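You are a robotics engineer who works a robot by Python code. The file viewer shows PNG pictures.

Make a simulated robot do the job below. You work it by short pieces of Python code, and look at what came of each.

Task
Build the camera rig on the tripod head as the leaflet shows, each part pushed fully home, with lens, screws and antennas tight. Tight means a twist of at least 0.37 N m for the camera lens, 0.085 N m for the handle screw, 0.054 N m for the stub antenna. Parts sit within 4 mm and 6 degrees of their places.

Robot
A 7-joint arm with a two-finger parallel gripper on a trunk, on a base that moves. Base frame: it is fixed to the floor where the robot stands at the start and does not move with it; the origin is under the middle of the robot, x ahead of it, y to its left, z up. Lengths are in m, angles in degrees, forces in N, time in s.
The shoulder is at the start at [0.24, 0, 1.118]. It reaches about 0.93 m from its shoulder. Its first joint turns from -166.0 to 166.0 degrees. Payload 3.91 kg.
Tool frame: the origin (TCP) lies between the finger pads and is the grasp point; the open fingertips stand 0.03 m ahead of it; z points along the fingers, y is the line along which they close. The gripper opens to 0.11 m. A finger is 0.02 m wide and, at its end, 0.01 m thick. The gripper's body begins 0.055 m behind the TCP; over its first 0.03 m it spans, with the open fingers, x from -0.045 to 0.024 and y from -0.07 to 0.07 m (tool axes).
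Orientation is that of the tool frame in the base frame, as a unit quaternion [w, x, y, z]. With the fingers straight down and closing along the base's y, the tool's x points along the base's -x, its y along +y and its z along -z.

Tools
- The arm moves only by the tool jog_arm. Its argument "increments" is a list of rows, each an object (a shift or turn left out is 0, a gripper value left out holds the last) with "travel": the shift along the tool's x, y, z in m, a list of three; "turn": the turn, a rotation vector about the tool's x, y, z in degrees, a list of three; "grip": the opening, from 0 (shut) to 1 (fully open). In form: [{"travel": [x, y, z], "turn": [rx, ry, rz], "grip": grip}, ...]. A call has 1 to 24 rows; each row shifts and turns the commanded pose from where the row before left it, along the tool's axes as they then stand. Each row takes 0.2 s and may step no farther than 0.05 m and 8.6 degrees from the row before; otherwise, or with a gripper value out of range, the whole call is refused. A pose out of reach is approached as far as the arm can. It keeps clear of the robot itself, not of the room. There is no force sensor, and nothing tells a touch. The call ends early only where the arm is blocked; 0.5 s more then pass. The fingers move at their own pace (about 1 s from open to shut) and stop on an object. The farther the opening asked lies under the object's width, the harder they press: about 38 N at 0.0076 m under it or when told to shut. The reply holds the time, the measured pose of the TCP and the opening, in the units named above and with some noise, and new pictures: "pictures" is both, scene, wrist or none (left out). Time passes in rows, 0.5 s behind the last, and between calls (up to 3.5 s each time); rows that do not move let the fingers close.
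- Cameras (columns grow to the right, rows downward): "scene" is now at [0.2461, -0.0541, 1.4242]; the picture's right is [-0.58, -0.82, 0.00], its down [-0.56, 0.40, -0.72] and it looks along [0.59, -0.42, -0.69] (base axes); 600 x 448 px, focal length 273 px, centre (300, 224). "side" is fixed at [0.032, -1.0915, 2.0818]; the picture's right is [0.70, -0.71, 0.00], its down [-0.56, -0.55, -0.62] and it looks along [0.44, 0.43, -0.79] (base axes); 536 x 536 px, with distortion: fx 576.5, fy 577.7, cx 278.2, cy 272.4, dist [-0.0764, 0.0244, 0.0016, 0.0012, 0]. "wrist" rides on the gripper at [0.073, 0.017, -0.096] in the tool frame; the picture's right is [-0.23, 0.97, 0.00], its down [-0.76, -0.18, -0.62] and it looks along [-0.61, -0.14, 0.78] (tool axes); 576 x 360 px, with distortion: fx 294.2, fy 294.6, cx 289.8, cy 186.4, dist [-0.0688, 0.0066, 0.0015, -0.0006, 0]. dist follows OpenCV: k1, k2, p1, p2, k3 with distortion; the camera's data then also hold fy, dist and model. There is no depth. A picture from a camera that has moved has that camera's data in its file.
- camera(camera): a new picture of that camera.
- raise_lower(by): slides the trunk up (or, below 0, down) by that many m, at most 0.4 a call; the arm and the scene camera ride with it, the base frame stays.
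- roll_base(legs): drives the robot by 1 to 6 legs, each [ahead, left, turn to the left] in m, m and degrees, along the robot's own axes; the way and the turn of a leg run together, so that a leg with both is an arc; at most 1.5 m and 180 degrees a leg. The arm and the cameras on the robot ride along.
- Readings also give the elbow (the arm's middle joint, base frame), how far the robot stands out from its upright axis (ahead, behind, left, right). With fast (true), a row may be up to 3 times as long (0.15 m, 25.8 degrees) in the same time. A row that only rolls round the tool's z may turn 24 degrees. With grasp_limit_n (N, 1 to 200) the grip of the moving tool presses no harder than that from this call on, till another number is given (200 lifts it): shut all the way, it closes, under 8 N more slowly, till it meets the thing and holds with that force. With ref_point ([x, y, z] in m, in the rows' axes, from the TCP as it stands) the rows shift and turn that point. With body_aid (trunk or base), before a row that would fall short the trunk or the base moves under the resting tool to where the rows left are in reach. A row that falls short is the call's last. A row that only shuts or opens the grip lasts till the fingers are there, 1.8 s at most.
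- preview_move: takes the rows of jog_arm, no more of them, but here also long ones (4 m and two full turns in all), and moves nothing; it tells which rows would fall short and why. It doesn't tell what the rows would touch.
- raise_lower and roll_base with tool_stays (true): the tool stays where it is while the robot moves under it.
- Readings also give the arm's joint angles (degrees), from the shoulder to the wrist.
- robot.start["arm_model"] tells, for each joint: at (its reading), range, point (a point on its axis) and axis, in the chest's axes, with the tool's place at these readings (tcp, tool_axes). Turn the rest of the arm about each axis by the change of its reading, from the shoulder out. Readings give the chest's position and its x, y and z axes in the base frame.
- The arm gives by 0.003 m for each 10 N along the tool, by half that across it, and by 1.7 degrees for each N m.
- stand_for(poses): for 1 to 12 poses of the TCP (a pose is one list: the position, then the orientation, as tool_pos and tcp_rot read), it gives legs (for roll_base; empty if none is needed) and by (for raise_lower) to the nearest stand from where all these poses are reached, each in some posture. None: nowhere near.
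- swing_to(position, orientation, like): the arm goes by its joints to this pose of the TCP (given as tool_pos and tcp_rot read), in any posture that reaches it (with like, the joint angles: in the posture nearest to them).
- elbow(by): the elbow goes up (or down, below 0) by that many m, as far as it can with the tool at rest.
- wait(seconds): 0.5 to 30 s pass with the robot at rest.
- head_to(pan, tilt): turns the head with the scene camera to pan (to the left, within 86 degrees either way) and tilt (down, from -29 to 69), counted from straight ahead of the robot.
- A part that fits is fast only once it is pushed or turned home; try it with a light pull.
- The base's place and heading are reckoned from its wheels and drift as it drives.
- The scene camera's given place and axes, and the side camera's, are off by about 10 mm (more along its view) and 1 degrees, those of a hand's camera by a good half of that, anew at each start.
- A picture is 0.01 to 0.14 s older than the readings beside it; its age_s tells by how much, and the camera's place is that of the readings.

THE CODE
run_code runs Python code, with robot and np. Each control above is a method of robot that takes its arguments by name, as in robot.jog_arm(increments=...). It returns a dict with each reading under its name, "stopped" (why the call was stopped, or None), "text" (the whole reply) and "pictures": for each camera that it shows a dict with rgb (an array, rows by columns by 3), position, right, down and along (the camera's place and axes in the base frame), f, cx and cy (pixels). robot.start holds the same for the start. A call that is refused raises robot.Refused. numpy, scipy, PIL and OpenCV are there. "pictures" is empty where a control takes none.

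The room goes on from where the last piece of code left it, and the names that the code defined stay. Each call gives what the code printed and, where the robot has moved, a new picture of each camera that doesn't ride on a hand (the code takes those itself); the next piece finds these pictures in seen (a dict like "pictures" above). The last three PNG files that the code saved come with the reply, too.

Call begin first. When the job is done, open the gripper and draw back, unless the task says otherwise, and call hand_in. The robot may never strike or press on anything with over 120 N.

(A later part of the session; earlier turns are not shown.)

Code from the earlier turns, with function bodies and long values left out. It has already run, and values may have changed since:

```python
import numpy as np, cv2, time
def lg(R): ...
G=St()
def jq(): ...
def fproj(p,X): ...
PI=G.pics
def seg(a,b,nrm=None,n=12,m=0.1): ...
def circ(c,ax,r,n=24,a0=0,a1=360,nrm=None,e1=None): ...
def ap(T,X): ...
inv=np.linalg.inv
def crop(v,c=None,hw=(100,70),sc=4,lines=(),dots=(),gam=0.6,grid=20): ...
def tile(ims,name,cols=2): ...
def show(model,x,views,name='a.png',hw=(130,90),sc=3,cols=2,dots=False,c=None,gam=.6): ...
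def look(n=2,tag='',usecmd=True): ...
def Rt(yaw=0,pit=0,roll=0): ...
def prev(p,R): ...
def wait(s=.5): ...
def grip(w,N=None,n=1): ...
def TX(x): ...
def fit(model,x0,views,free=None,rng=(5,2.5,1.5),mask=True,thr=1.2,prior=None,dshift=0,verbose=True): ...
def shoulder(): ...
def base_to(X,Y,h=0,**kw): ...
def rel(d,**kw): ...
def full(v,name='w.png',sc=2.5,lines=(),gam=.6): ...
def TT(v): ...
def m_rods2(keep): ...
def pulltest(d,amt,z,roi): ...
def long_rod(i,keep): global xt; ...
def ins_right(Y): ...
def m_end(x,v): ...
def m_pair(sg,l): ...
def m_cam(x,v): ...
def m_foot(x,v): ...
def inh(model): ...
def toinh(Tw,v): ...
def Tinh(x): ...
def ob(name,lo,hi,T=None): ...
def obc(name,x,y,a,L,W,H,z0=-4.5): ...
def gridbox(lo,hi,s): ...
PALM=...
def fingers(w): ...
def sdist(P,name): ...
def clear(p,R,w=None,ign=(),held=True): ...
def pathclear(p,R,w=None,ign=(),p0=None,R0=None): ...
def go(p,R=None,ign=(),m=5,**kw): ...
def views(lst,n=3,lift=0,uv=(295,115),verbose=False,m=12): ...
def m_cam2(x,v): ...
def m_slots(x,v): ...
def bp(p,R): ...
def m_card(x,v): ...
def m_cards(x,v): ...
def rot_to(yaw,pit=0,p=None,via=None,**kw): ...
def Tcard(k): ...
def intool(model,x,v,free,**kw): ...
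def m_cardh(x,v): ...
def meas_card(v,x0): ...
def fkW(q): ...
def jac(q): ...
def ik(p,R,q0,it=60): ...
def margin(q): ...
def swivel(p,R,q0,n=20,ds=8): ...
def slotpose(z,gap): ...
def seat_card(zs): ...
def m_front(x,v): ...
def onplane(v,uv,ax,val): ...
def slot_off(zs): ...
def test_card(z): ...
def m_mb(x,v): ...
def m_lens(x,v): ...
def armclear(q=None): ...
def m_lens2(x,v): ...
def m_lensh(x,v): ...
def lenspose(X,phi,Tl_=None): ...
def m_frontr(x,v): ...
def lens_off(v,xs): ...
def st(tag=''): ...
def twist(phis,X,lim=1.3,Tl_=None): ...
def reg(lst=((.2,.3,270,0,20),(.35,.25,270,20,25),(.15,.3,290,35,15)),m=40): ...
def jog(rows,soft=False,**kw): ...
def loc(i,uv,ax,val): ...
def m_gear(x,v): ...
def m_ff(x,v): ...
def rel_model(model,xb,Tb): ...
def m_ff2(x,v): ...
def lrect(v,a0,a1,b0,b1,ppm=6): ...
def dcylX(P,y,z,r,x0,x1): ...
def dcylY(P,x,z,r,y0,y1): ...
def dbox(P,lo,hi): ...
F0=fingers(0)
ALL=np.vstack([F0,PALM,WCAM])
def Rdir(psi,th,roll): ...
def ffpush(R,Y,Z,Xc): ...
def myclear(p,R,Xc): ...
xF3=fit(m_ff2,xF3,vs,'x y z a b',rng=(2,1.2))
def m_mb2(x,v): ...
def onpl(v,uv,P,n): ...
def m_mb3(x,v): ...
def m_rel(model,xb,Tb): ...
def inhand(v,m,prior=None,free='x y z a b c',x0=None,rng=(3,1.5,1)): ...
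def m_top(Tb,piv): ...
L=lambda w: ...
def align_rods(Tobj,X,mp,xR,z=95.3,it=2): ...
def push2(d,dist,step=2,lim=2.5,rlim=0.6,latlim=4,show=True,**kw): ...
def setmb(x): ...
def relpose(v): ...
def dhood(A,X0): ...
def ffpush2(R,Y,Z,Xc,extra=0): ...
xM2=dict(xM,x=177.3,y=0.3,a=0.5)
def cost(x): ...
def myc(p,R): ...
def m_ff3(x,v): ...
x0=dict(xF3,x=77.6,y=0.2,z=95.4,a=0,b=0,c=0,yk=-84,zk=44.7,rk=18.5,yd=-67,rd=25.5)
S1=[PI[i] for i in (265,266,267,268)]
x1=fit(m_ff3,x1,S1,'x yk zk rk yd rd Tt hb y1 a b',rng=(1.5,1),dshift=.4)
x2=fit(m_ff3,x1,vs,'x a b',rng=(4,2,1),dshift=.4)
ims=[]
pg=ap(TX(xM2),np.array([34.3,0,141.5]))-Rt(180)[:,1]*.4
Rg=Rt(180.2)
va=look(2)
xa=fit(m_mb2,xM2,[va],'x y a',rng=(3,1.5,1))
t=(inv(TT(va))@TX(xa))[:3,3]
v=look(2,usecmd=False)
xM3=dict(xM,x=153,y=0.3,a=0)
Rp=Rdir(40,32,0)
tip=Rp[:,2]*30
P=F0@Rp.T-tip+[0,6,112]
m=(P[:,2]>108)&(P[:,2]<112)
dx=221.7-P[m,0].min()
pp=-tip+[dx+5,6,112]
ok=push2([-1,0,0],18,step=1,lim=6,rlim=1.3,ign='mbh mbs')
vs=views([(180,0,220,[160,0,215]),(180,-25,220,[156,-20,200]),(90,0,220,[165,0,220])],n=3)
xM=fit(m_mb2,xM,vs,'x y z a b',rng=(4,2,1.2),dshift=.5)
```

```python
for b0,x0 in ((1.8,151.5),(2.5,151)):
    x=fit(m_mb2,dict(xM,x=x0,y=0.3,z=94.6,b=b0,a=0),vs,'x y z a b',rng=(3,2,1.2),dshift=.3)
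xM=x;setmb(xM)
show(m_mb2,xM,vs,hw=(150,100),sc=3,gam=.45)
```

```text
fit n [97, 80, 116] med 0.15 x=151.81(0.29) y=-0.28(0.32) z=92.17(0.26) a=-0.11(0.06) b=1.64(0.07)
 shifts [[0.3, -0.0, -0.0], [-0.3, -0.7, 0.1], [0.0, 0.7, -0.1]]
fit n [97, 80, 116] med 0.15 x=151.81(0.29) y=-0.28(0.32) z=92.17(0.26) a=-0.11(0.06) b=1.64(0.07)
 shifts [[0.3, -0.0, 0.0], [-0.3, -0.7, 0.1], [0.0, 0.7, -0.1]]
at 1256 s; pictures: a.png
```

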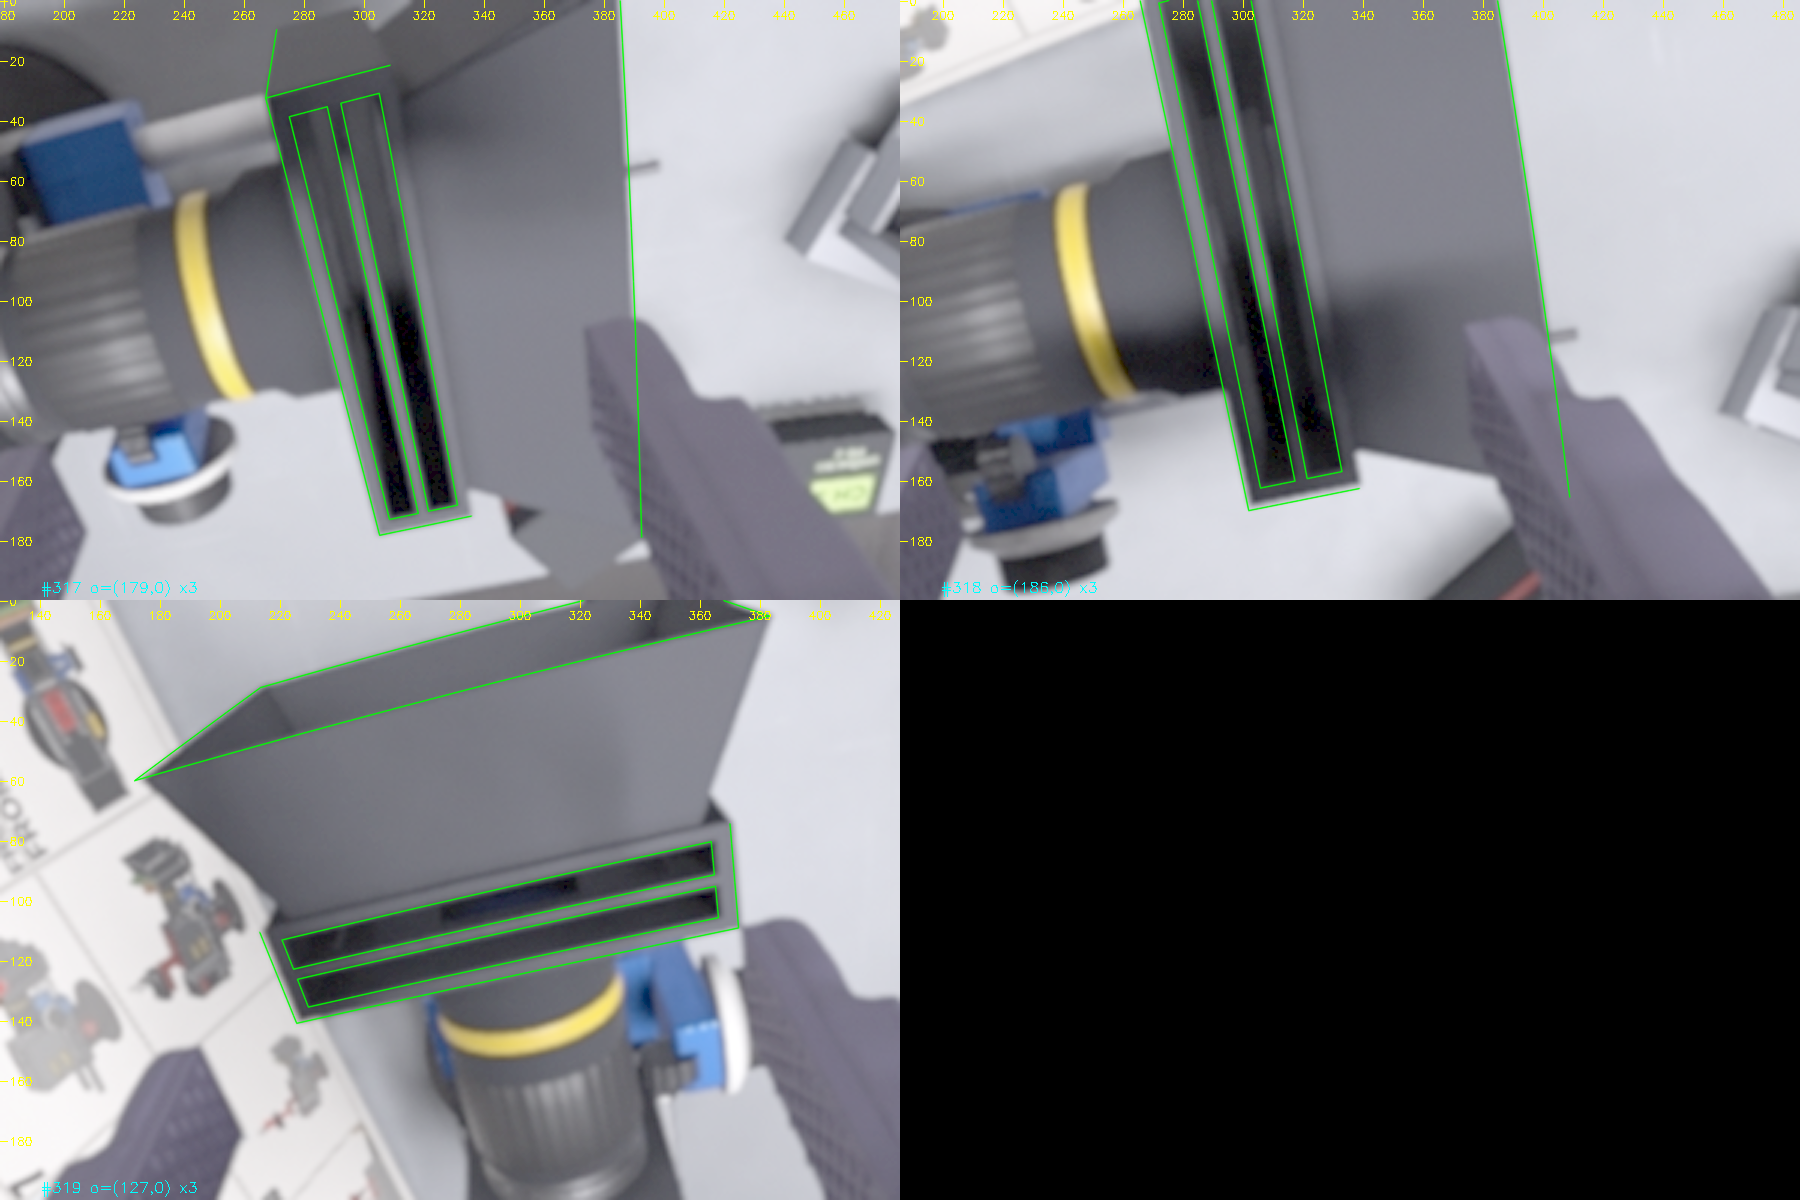

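```python
go([170,-130,300],Rt(20,10))
vr=views([(0,45,230,[130,-30,95]),(0,52,230,[190,-30,95]),(20,52,230,[200,-10,92]),(0,30,260,[130,-30,95])],n=3,verbose=True)
rods=lambda w:[fproj(w,np.array([[59.5,s*30+.3,95.4+t*7.5],[215.4,s*30+.3,95.4+t*7.5]])) for s in(-1,1) for t in(1,-1)]+[fproj(w,np.array([[215.4,s*30+.3+7.5*np.cos(a),95.4+7.5*np.sin(a)] for a in np.linspace(0,6.3,30)])) for s in(1,-1)]
tile([crop(w,(290,120),(160,105),3,rods(w)) for w in vr],'a.png')
```

```text
d=238 t 1260.9 p [ 133.1 -130.3  160.9] err [ 1.1 -1.   0.5] [-0.5  0.1 -0.1] w 90.4 q [-10. 105. 108. 126. 128.  89.  58.] elb [-187. -179.  445.] (168, 'fore', 'mbh')
d=230 t 1262.3 p [ 193.3 -128.4  146. ] err [0.7 0.3 0.1] [-0.1  0.1  0.2] w 90.4 q [  2. 102. 112. 117. 134.  93.  54.] elb [-115. -176.  427.] (134, 'fore', 'battery')
d=230 t 1264.1 p [ 235.2 -102.9  141.6] err [-0.9 -1.  -1.2] [-0.4  0.2  0.2] w 90.4 q [ 14.  98. 112.  96. 123. 101.  49.] elb [ -38. -189.  405.] (125, 'fore', 'battery')
d=260 t 1266.0 p [ 130.7 -125.9  196.8] err [0.5 0.8 0.2] [-0.  -0.1  0. ] w 90.4 q [-16. 106.  98. 121. 110.  84.  72.] elb [-218. -184.  458.] (163, 'fore', 'mbh')
at 1266 s; pictures: scene, side, a.png
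```

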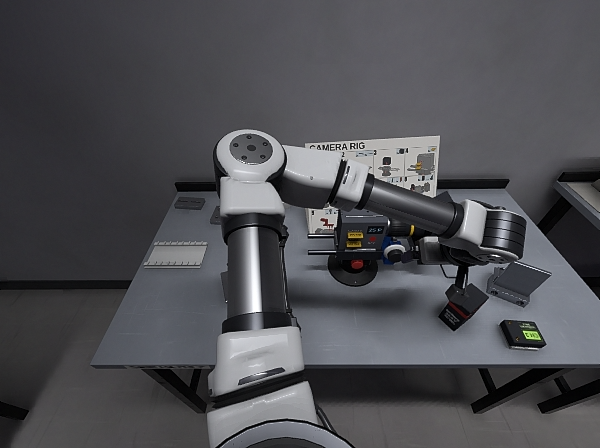

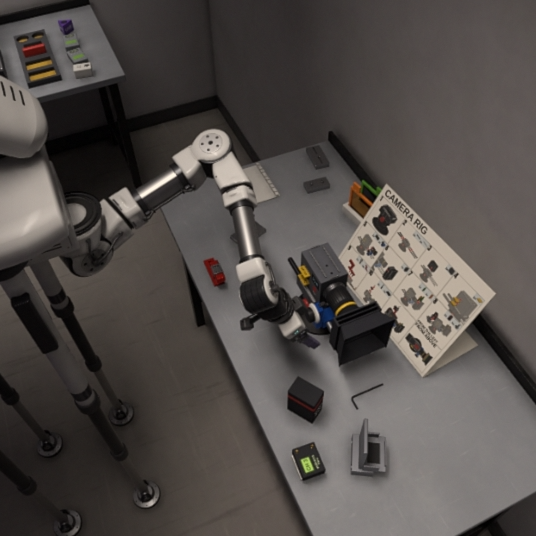

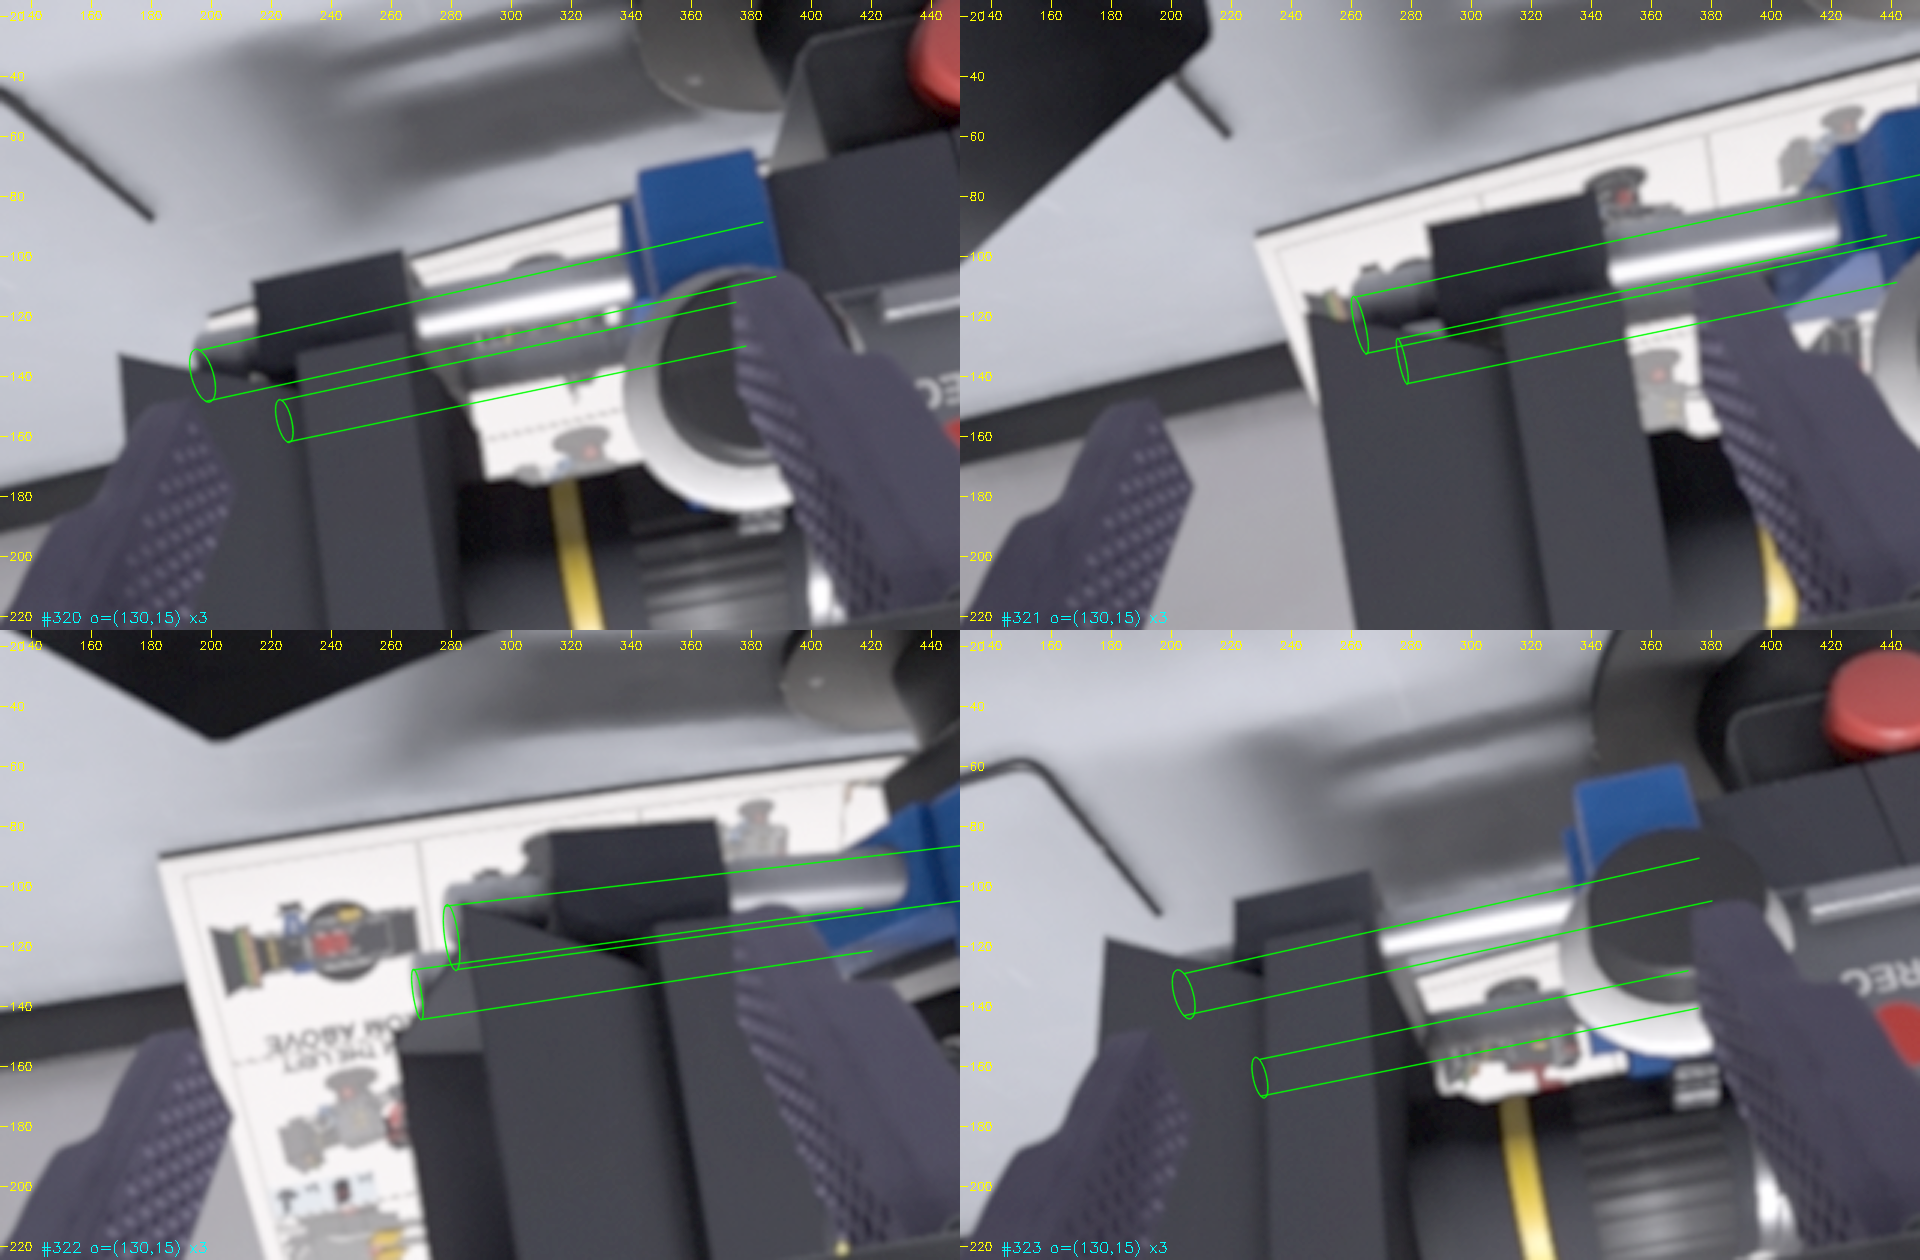

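```python
def rodl(w,b=0,X1=215.4,X0=96):
    L=[]
    for s in(-1,1):
        a=np.array([X0,s*30+.3,95.4-np.tan(np.radians(b))*(X0-50)]);e=np.array([X1,s*30+.3,95.4-np.tan(np.radians(b))*(X1-50)])
        n=np.cross(e-a,w['position']-(a+e)/2);n*=7.45/np.linalg.norm(n)
        L+=[fproj(w,np.linspace(a,e,12)+t*n) for t in(1,-1)]
    return L
ids=[299,303,309,310,311,312,314,315,316]
tile([crop(PI[i],fproj(PI[i],np.array([120,-30 if i in(299,311,312,314) else 30,95.]))[0],(64,50),5,rodl(PI[i],0,175),gam=.6) for i in ids],'a.png',3)
```

```text
at 1266 s; pictures: a.png
```

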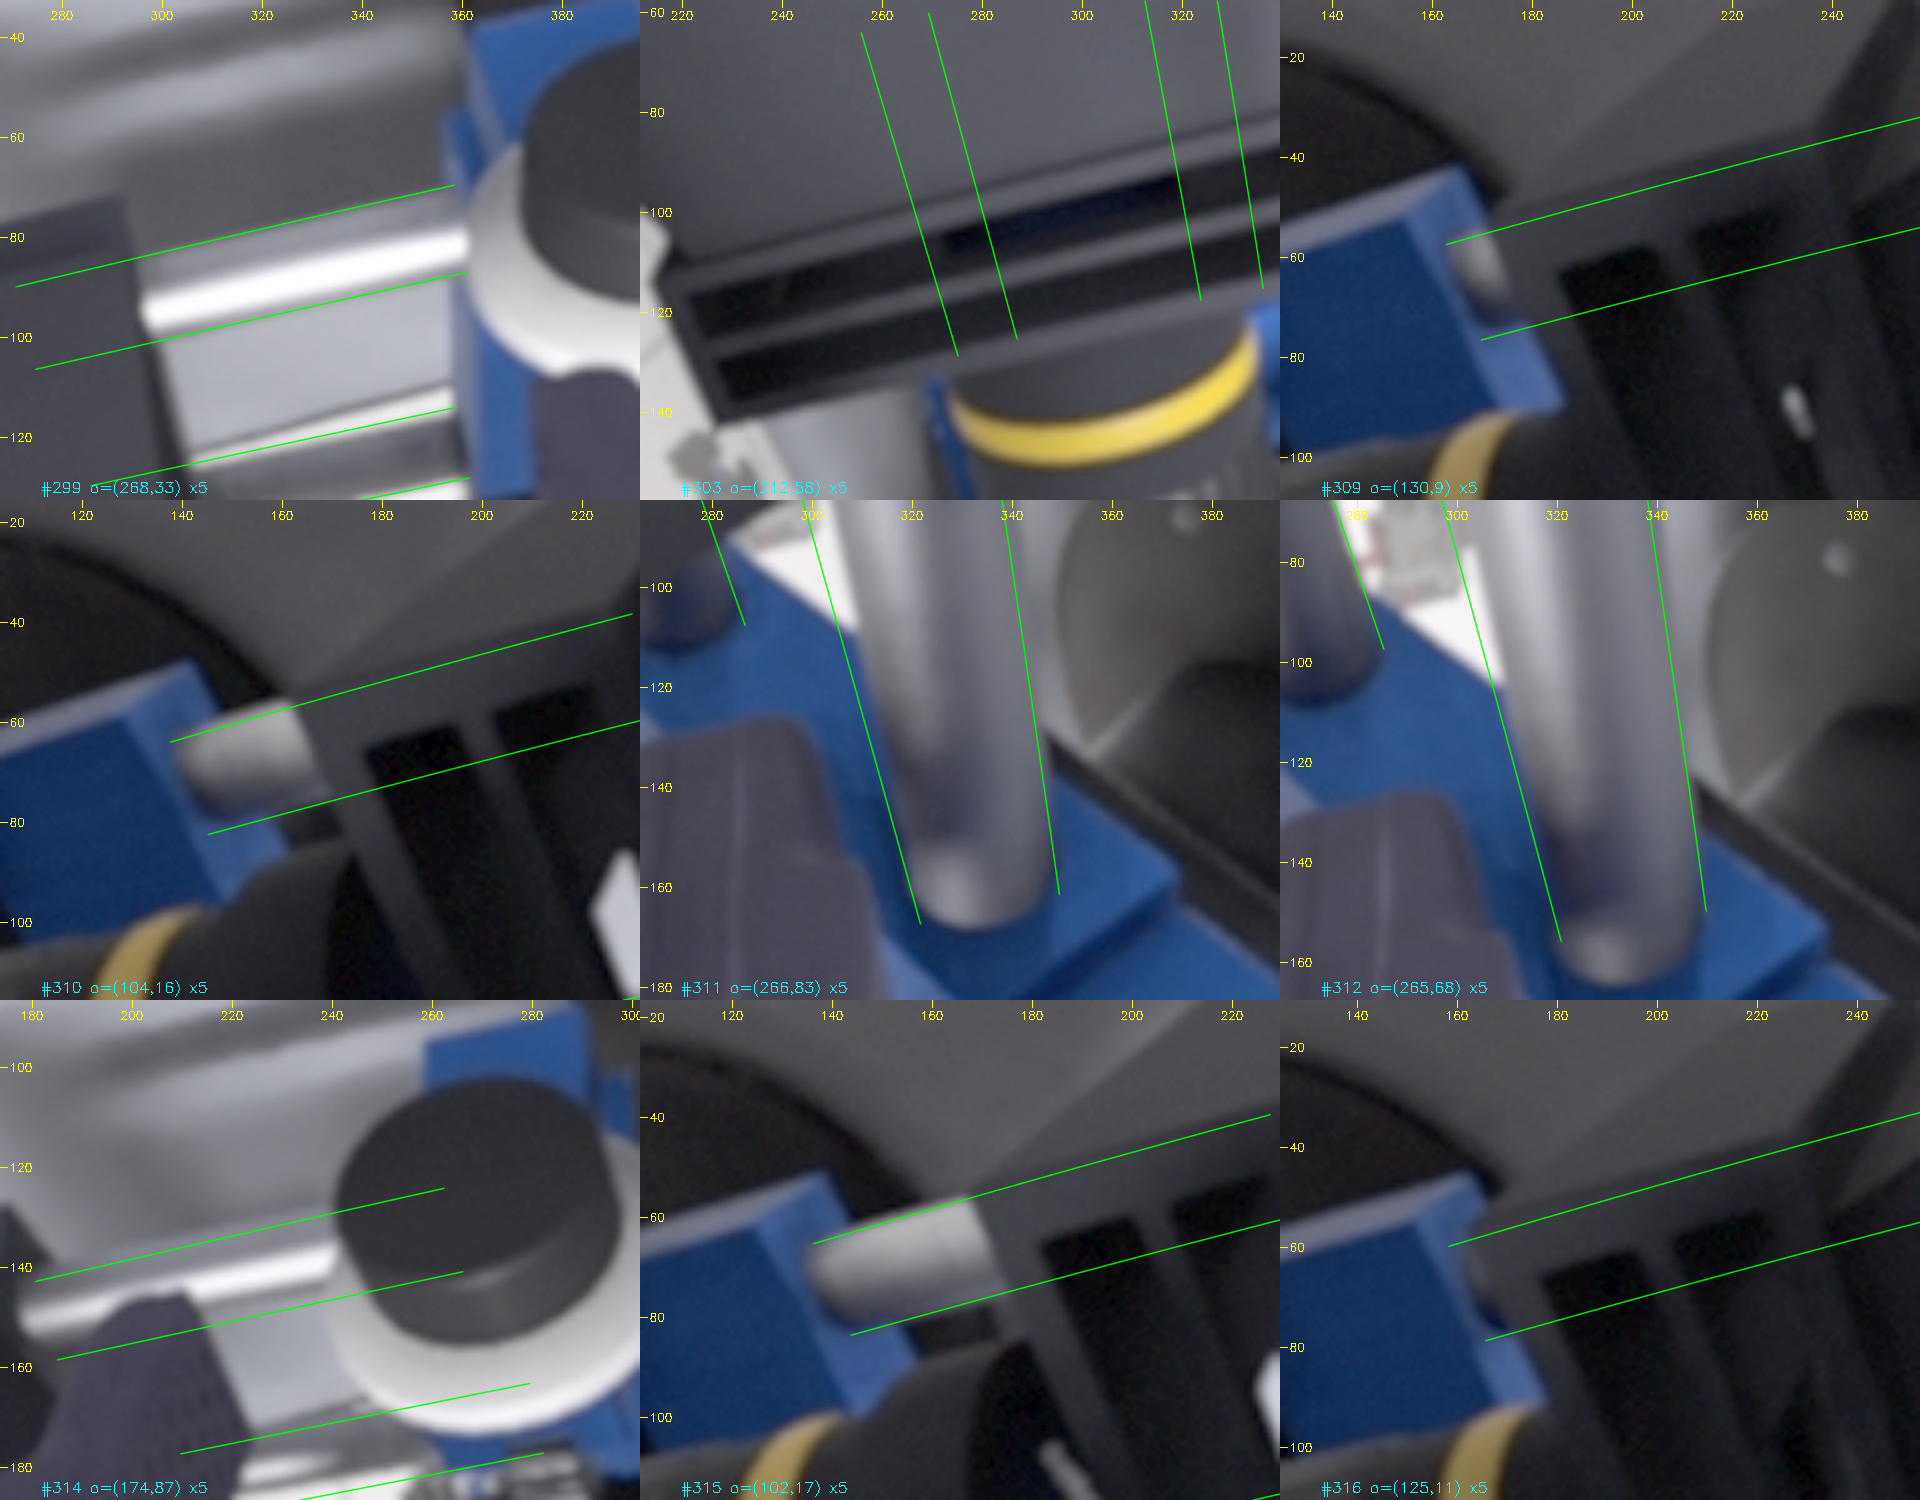

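```python
go([200,-150,260],Rt(40,10));grip(0,N=30);go([260,-130,290],Rt(130,0));go([290,-100,270],Rt(220,-15))
Rp=Rdir(48,28,0)
P=F0@Rp.T;k=P[:,0].argmin();print(P[k])
def rodpush(Y,Z,gap): return np.array([215.4+gap,Y,Z])-P[k]
pp=rodpush(-31.5,93,6)
for Y in (-31.5,28.5):
    p=rodpush(Y,93,6);print(p,clear(p,Rp,0,ign=('fing:mbh',)),dhood(ALL@Rp.T+p+[-8,0,5],152.3))
go(pp-Rp[:,2]*50+[5,0,45],Rp);st()
for Y in (-31.5,28.5):
    p=rodpush(Y,93,6);q=ik(p,Rp,jq());print(None if q is None else (q.round(0),armclear(q)),prev(p,Rp))
```

```text
[-29.8649  13.4341  -5.2547]
[251.2649 -44.9341  98.2547] [(np.float64(-16.2), 'palm', 'battery'), (np.float64(-2.5), 'palm', 'bpup'), (np.float64(5.4), 'fing', 'rodRn')] 2.6462482461686108
[251.2649  15.0659  98.2547] [(np.float64(3.3), 'palm', 'bpup'), (np.float64(5.4), 'fing', 'rodRf'), (np.float64(10.2), 'palm', 'mbh')] 2.6462482461686108
 t 1279.8 p [288.4 -75.5 165.1] err [-0.7 -1.  -1.5] [0.  0.1 0.1] w 0.3 q [  41.   99.  133.   52.   99.  108. -133.] elb [  98. -276.  398.] (98, 'fore', 'bpup')
(array([  37.,   94.,  135.,   53.,  102.,  102., -136.]), [(34, 'fore', 'bpup'), (72, 'fore', 'battery'), (85, 'fore', 'mbh')]) every row is in reach
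(array([  40.,   88.,  137.,   34.,  104.,   96., -123.]), [(13, 'fore', 'bpup'), (55, 'fore', 'mbh'), (67, 'fore', 'battery')]) every row is in reach
at 1280 s; pictures: scene, side
```

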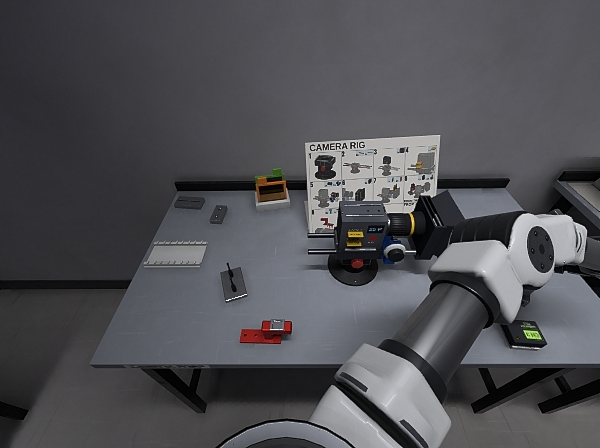

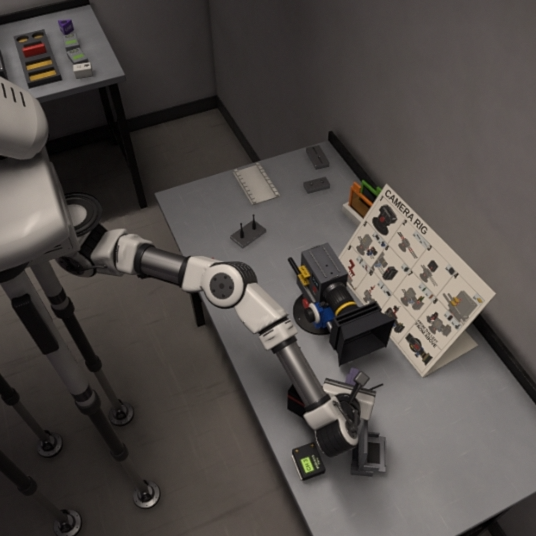

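```python
out={}
for Y in (-30,30):
    res=[]
    for psi in (40,50,60,70,80,90,100):
        for th in (25,30,35,40,45):
            for roll in (0,):
                R=Rdir(psi,th,roll);P=F0@R.T;m=P[:,0]<P[:,0].min()+.5;c=P[m].mean(0)
                p=np.array([215.4,Y,93])-c
                a=min(clear(p+[7,0,0],R,0,ign=('mbh','rodRn','rodRf'))[0],clear(p,R,0,ign=('mbh','rodRn','rodRf'))[0]);h=dhood(ALL@R.T+p+[-1,0,4],152.3)
                wr=p-R[:,2]*200
                res.append((round(min(a[0],h*3),1),psi,th,a,round(h,1),round(np.linalg.norm(wr-shoulder())),round(sdist(wr[None],'bpup'))))
    res.sort(reverse=True,key=lambda a:a[0]);print(Y)
    for r in res[:10]: print(str(r).replace('np.float64',''))
print(PALM.min(0),PALM.max(0),fkW(jq())[2].round(0),G.p)
```

```text
-30
((13.7), 80, 40, ((18.7), 'palm', 'bpup'), (4.6), 743, 116)
((13.4), 90, 40, ((13.4), 'palm', 'bpup'), (4.6), 758, 123)
((13.1), 70, 40, ((19.7), 'palm', 'bpup'), (4.4), 719, 111)
((11.1), 90, 45, ((24.4), 'palm', 'bpup'), (3.7), 746, 135)
((11.0), 80, 45, ((29.4), 'palm', 'bpup'), (3.7), 733, 130)
((11.0), 100, 45, ((15.6), 'palm', 'bpup'), (3.7), 759, 143)
((9.8), 70, 45, ((23.8), 'palm', 'battery'), (3.3), 710, 127)
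((8.4), 70, 35, ((8.4), 'palm', 'bpup'), (5.3), 728, 95)
((7.8), 100, 40, ((7.8), 'palm', 'bpup'), (4.6), 772, 133)
((7.7), 60, 45, ((13.7), 'palm', 'battery'), (2.6), 684, 128)
30
((22.4), 90, 25, ((34.1), 'palm', 'bpup'), (7.5), 830, 134)
((22.2), 100, 25, ((37.5), 'fing', 'mbs'), (7.4), 848, 156)
((19.5), 90, 30, ((34.1), 'palm', 'bpup'), (6.5), 820, 140)
((19.3), 100, 30, ((37.5), 'fing', 'mbs'), (6.4), 837, 160)
((17.3), 80, 30, ((17.3), 'palm', 'bpup'), (6.4), 802, 121)
((16.9), 80, 25, ((16.9), 'palm', 'bpup'), (7.4), 811, 113)
((16.6), 90, 35, ((34.4), 'palm', 'bpup'), (5.5), 810, 147)
((16.5), 80, 35, ((21.2), 'palm', 'bpup'), (5.5), 793, 131)
((16.5), 100, 35, ((37.5), 'fing', 'mbs'), (5.5), 826, 165)
((16.0), 70, 35, ((20.5), 'palm', 'bpup'), (5.3), 766, 111)
[ -52.  -72. -255.] [ 52.  72. -55.] [[-158. -529.  464.]
 [-158. -529.  364.]
 [ -88. -449.  381.]
 [  98. -276.  398.]
 [ 205. -230.  368.]
 [ 424. -196.  263.]
 [ 378. -155.  230.]] [289.0728 -74.4745 166.7282]
at 1280 s; pictures: none, as the robot has not moved
```

```python
go([280,-110,270],Rt(215,-15));go([100,-170,340],Rt(230,0));grip(100,N=200);st()
base_to(60,-750)
st()
D=reg(((.2,.3,270,0,20),(.8,.25,270,0,20),(.5,.25,280,20,15)) if False else ((.2,.3,270,0,20),(.75,.25,270,0,20),(.45,.2,280,20,15)))
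```

```text
t 1285.1 p [ 100.2 -168.9  340.9] err [0.2 1.2 0.9] [0.  0.2 0. ] w 99.8 q [ -23.  112.   78.  108.   65.   94. -139.] elb [-257. -210.  508.] (282, 'fore', 'mbh')
base [  59.3 -746.4   -0.1] shoulder [  60. -509.  367.]
 t 1288.6 p [ 318.1 -147.6  340.1] err [ 0.4  0.7 -0.1] [ 0.1 -0.  -0.1] w 99.8 q [ -23.  112.   78.  108.   65.   94. -139.] elb [ -39. -190.  507.] (256, 'fore', 'mbh')
0 20 [-57.2537 132.5629 303.8382] would fall short: row 4, 5 (row 4: joint 2, 7 at its end (1 is at the shoulder); short by 0.092 m and 27.0 degrees; another posture of the arm reaches
0 20 [171.6483 163.3771 319.197 ] would fall short: row 3, 4, 5 (row 3: joint 2, 7 at its end (1 is at the shoulder); short by 0.041 m and 16.0 degrees; another posture of the arm reac
20 15 [ 71.9977 167.0629 345.3116] would fall short: row 3, 4, 5, 6 (row 3: joint 2, 7 at its end (1 is at the shoulder); short by 0.033 m and 12.0 degrees; another posture of the arm r
Traceback (most recent call last):
  File "code161", line 4, in <module>
    D=reg(((.2,.3,270,0,20),(.8,.25,270,0,20),(.5,.25,280,20,15)) if False else ((.2,.3,270,0,20),(.75,.25,270,0,20),(.45,.2,280,20,15)))
  File "code94", line 4, in reg
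    D=register(vs);G.p,G.R=cmd();print('base',np.round(basepose(),1));return D
  File "code20", line 53, in register
    s=least_squares(res,np.zeros(3+6*len(views)),loss='soft_l1',x_scale='jac');T=T4([s.x[0],s.x[1],0],Rz(s.x[2]))
  File "code20", line 52, in res
    return np.r_[np.concatenate(r),(x[3:].reshape(-1,6)/[.45,.45,.45,.06,.06,.06]).ravel()]
                 ~~~~~~~~~~~~~~^^^
ValueError: need at least one array to concatenate
at 1289 s; pictures: scene, side
```

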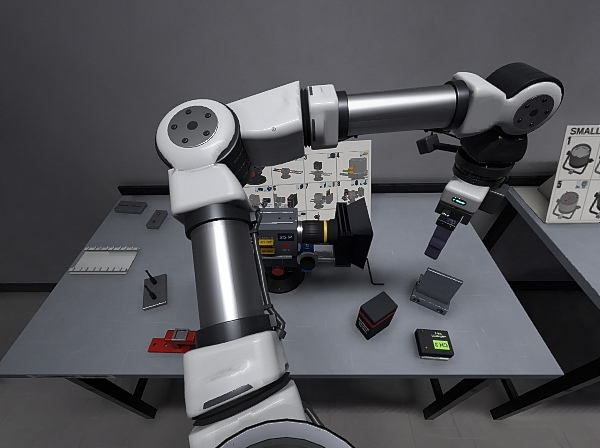

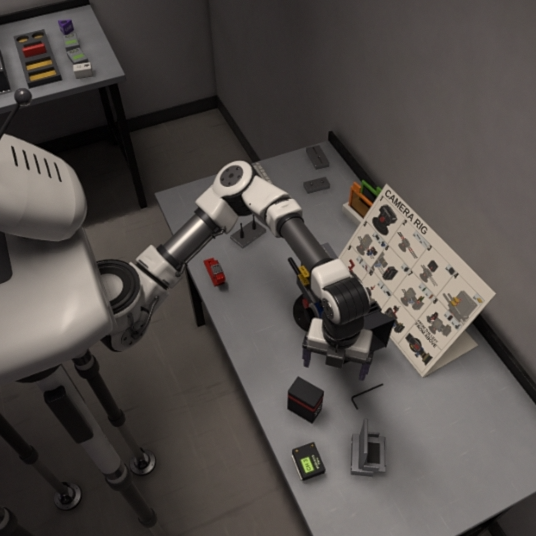

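```python
go([200,-120,340],Rt(130));go([150,-60,350],Rt(30,0))
D=reg(((.75,.25,270,0,20),(.45,.2,280,20,15),(.2,.3,270,0,20)))
st()
```

```text
drift [-1.73 -0.45] 0.111 [250, 284, 461]
[[-0.36  0.26 -0.21 -0.    0.06  0.  ]
 [ 0.46  0.11 -0.06  0.   -0.01  0.02]
 [-0.04 -0.51  0.21  0.08  0.01 -0.06]]
base [  59.  -746.7    0.1]
 t 1302.9 p [-59.7 130.4 303.6] err [-0.3 -1.2 -0.1] [-0.  -0.1  0.1] w 99.8 q [-53.  99.  81.  80.  92.  83. 151.] elb [-201. -265.  430.] (202, 'fore', 'body')
at 1303 s; pictures: scene, side
```

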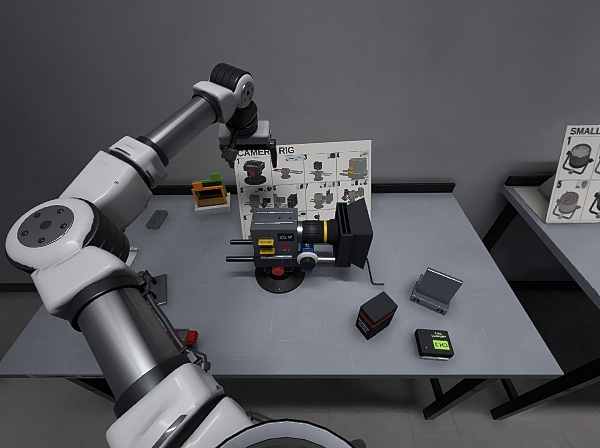

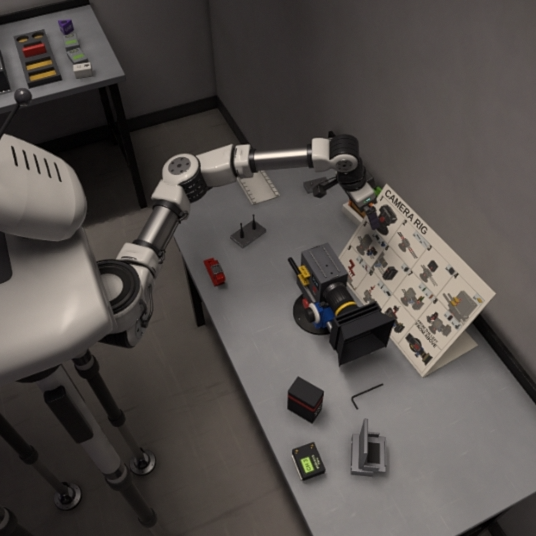

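```python
for Y in (-30,30):
    res=[]
    for psi in (60,70,80,90,100,110):
        for th in (25,30,35,40,45):
            for roll in (180,):
                R=Rdir(psi,th,roll);P=F0@R.T;m=P[:,0]<P[:,0].min()+.5;c=P[m].mean(0)
                p=np.array([215.4,Y,93])-c
                a=min(clear(p+[15,0,0],R,0,ign=('mbh','rodRn','rodRf'))[0],clear(p,R,0,ign=('mbh','rodRn','rodRf'))[0]);h=dhood(ALL@R.T+p+[-1,0,4],152.3)
                wr=p-R[:,2]*200
                res.append((round(min(a[0],h*3),1),psi,th,a,round(h,1),round(np.linalg.norm(wr-shoulder())),round(sdist(wr[None],'bpup'))))
    res.sort(reverse=True,key=lambda a:a[0]);print(Y)
    for r in res[:6]: print(str(r).replace('np.float64',''))
print(lg(Rdir(90,35,180)@Rt(90,55).T))
go([50,0,350],Rt(40,0));go([300,-20,330],Rt(90,10));grip(0,N=30);st()
```

```text
-30
((13.1), 110, 40, ((17.6), 'palm', 'bpup'), (4.4), 640, 150)
((12.1), 100, 40, ((12.1), 'wcam', 'bpup'), (4.6), 618, 133)
((11.0), 100, 45, ((12.0), 'wcam', 'bpup'), (3.7), 606, 143)
((10.6), 110, 35, ((10.6), 'palm', 'bpup'), (5.3), 653, 143)
((9.8), 100, 35, ((9.8), 'palm', 'bpup'), (5.5), 630, 123)
((9.8), 110, 45, ((27.0), 'palm', 'bpup'), (3.3), 627, 158)
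30
((22.2), 100, 25, ((27.6), 'wcam', 'bplate'), (7.4), 699, 156)
((21.6), 110, 25, ((37.5), 'fing', 'mbs'), (7.2), 725, 186)
((19.3), 100, 30, ((27.6), 'wcam', 'bplate'), (6.4), 689, 160)
((18.8), 110, 30, ((37.5), 'fing', 'mbs'), (6.3), 714, 188)
((16.6), 90, 35, ((18.0), 'wcam', 'bplate'), (5.5), 660, 147)
((16.5), 80, 35, ((16.9), 'wcam', 'bplate'), (5.5), 640, 131)
[0. 0. 0.]
 t 1309.9 p [301.6 -18.5 329.3] err [ 1.3  1.2 -0.6] [ 0.2 -0.1  0.1] w 0.0 q [-14. 114.  92.  83.  70. 100.  22.] elb [  14. -180.  513.] (235, 'fore', 'mbh')
at 1310 s; pictures: scene, side
```

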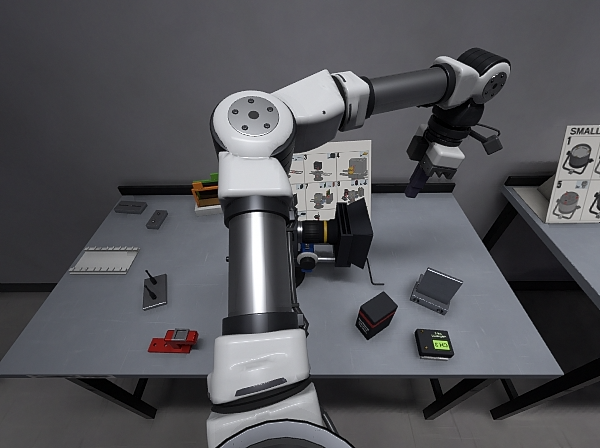

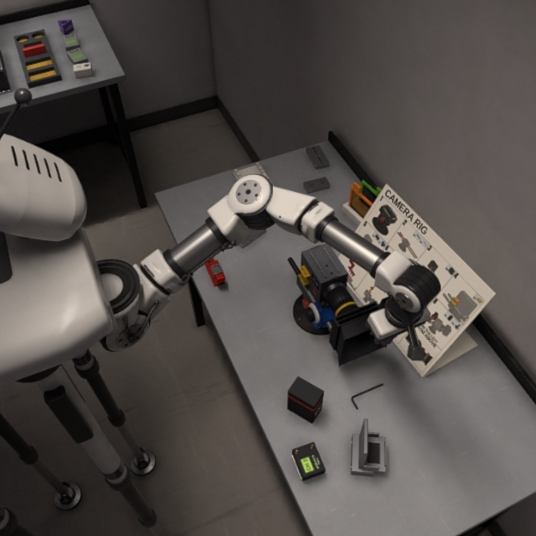

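```python
Rp=Rdir(100,38,180);c=Rp@np.array([-10,0.4,30.]);print(c)
def rp(Y,Z,gap): return np.array([215.4+gap,Y,Z])-c
for Y in (-30,30):
    for g in (20,0):
        p=rp(Y,93,g);print(p.round(1),clear(p,Rp,0,ign=('mbh',)),round(dhood(ALL@Rp.T+p+[0,0,4],152.3),1))
p=rp(0,93,30)
go(p+[15,0,110],Rt(100,30));go(p+[10,0,50],Rp);st();go(p,Rp,step=15);wait();st()
v0=look(3)
full(v0,lines=rodl(v0,0,215.4,190)+[fproj(v0,np.array([[215.4,s*30+.3+7.5*np.cos(a),95.4+7.5*np.sin(a)] for a in np.linspace(0,6.3,30)])) for s in(1,-1)],gam=.5)
```

```text
[-29.2748  -5.5681 -10.5897]
[264.7 -24.4 103.6] [(np.float64(12.4), 'palm', 'bpup'), (np.float64(17.8), 'fing', 'rodRn'), (np.float64(21.3), 'wcam', 'bplate')] 16.9
[244.7 -24.4 103.6] [(np.float64(-1.2), 'fing', 'rodRn'), (np.float64(21.4), 'wcam', 'bplate'), (np.float64(24.6), 'palm', 'bpup')] 4.6
[264.7  35.6 103.6] [(np.float64(17.8), 'fing', 'rodRf'), (np.float64(44.3), 'wcam', 'bplate'), (np.float64(47.9), 'fing', 'rodRn')] 16.9
[244.7  35.6 103.6] [(np.float64(-1.2), 'fing', 'rodRf'), (np.float64(35.7), 'fing', 'mbs'), (np.float64(43.1), 'fing', 'rodRn')] 4.6
 t 1312.4 p [285.1   4.2 154.4] err [ 0.4 -1.1  0.7] [-0.1 -0.   0.2] w 0.0 q [ 13.  99. 127.  56.  78. 116.  21.] elb [ 169. -166.  408.] (81, 'fore', 'mbh')
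 t 1314.1 p [274.6   4.9 104.7] err [-0.1 -0.6  1. ] [ 0.1 -0.1  0.1] w 0.0 q [ 13.  95. 128.  54.  79. 112.  20.] elb [ 168. -163.  380.] (46, 'fore', 'mbh')
at 1314 s; pictures: scene, side, w.png
```

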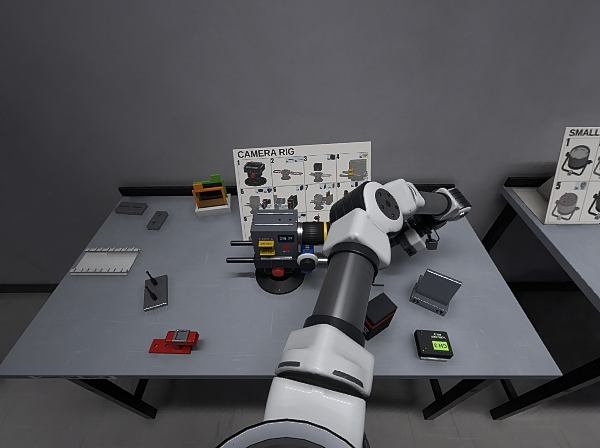

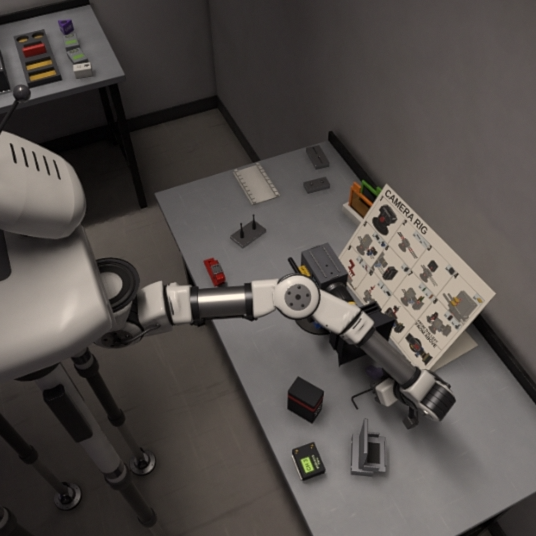

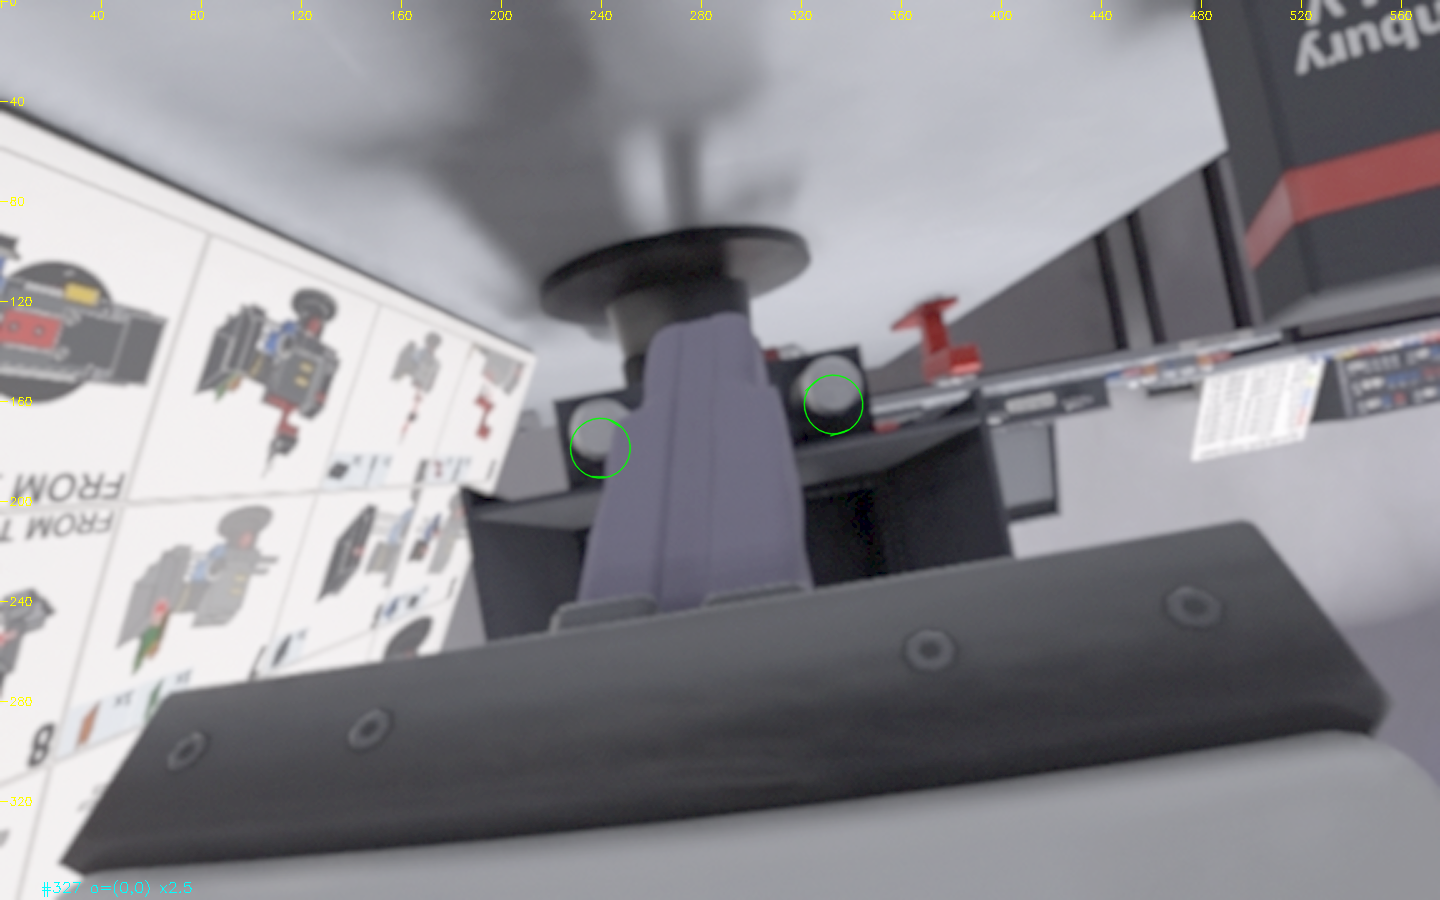

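```python
for Y in (-30,30):
    q=ik(rp(Y,92,-8),Rp,jq());print(q.round(0),armclear(q))
IG='mbh mbs rodRn rodRf'
def ends(v,z0=(90.5,90.5)):
    o=[]
    for s,z in zip((-1,1),z0):
        m=lambda x,v:(TX(x),lambda cam:[circ([0,0,0],[1,0,0],7.1,24)])
        try: r=fit(m,dict(x=215.4,y=s*30+.3,z=z,a=0),[v],'y z',rng=(4,2,1.2),verbose=False);o.append((round(r['y'],1),round(r['z'],1)))
        except Exception as e: o.append(None)
    return o
print(ends(v0))
go(rp(-30,92,7),ign=IG,step=10);wait();st();v1=look(2)
ok=push2([-1,0,0],20,step=1.5,lim=5.5,rlim=1.2,ign=IG)
v2=look(2,usecmd=False)
go(rp(-30,92,7),ign=IG,step=4,free=False);go(rp(0,93,30),ign=IG,step=10);wait();v3=look(3);print(ends(v3))
circs=lambda v:[fproj(v,np.array([[215.4,s*30+.3+7.5*np.cos(a),95.4+7.5*np.sin(a)] for a in np.linspace(0,6.3,30)])) for s in(1,-1)]
tile([crop(w,(280,160),(120,75),4,circs(w),gam=.5) for w in (v0,v1,v2,v3)],'a.png')
```

```text
[  5.  98. 127.  70.  78. 110.  13.] [(32, 'fore', 'mbh'), (67, 'fore', 'mbs'), (75, 'fore', 'bpup')]
[ 10.  94. 130.  52.  82. 110.  26.] [(29, 'fore', 'mbh'), (62, 'fore', 'mbs'), (96, 'fore', 'lensf')]
[(-30.3, 90.1), (29.9, 90.7)]
 t 1315.7 p [251.3 -25.5 103.1] err [-0.3 -0.9  0.5] [ 0.1 -0.1  0.2] w 0.0 q [  7.  98. 127.  68.  78. 110.  13.] elb [ 132. -155.  400.] (39, 'fore', 'mbh')
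s 1.5 at [249.6 -23.4 103.7] lag -0.6 lat [0.  1.  1.1] drot [-0.   0.   0.1] w 0.0
s 3.0 at [247.7 -24.  102.9] lag -1.0 lat [0.  0.4 0.3] drot [ 0.  -0.1  0.1] w 0.0
s 4.5 at [246.9 -24.1 102.7] lag -0.3 lat [0.  0.4 0.1] drot [ 0.1 -0.   0. ] w 0.0
s 6.0 at [245.1 -24.1 103.1] lag -0.6 lat [0.  0.4 0.5] drot [ 0.1  0.  -0. ] w 0.0
s 7.5 at [244.9 -24.1 102.9] lag 0.7 lat [0.  0.3 0.3] drot [ 0.1  0.1 -0. ] w 0.0
s 9.0 at [245.1 -24.3 103.1] lag 2.4 lat [0.  0.1 0.5] drot [-0.  -0.2 -0.1] w 0.0
s 10.5 at [244.6 -24.1 102.5] lag 3.4 lat [ 0.   0.3 -0.1] drot [-0.  -0.3 -0.2] w 0.0
s 12.0 at [244.2 -24.1 102.5] lag 4.5 lat [ 0.   0.3 -0.1] drot [ 0.1 -0.4 -0.2] w 0.0
s 13.5 at [244.2 -24.  102.9] lag 6.0 lat [0.  0.4 0.3] drot [-0.  -0.6 -0.2] w 0.0
[(-28.9, 92.2), (30.8, 91.4)]
at 1323 s; pictures: scene, side, a.png
```

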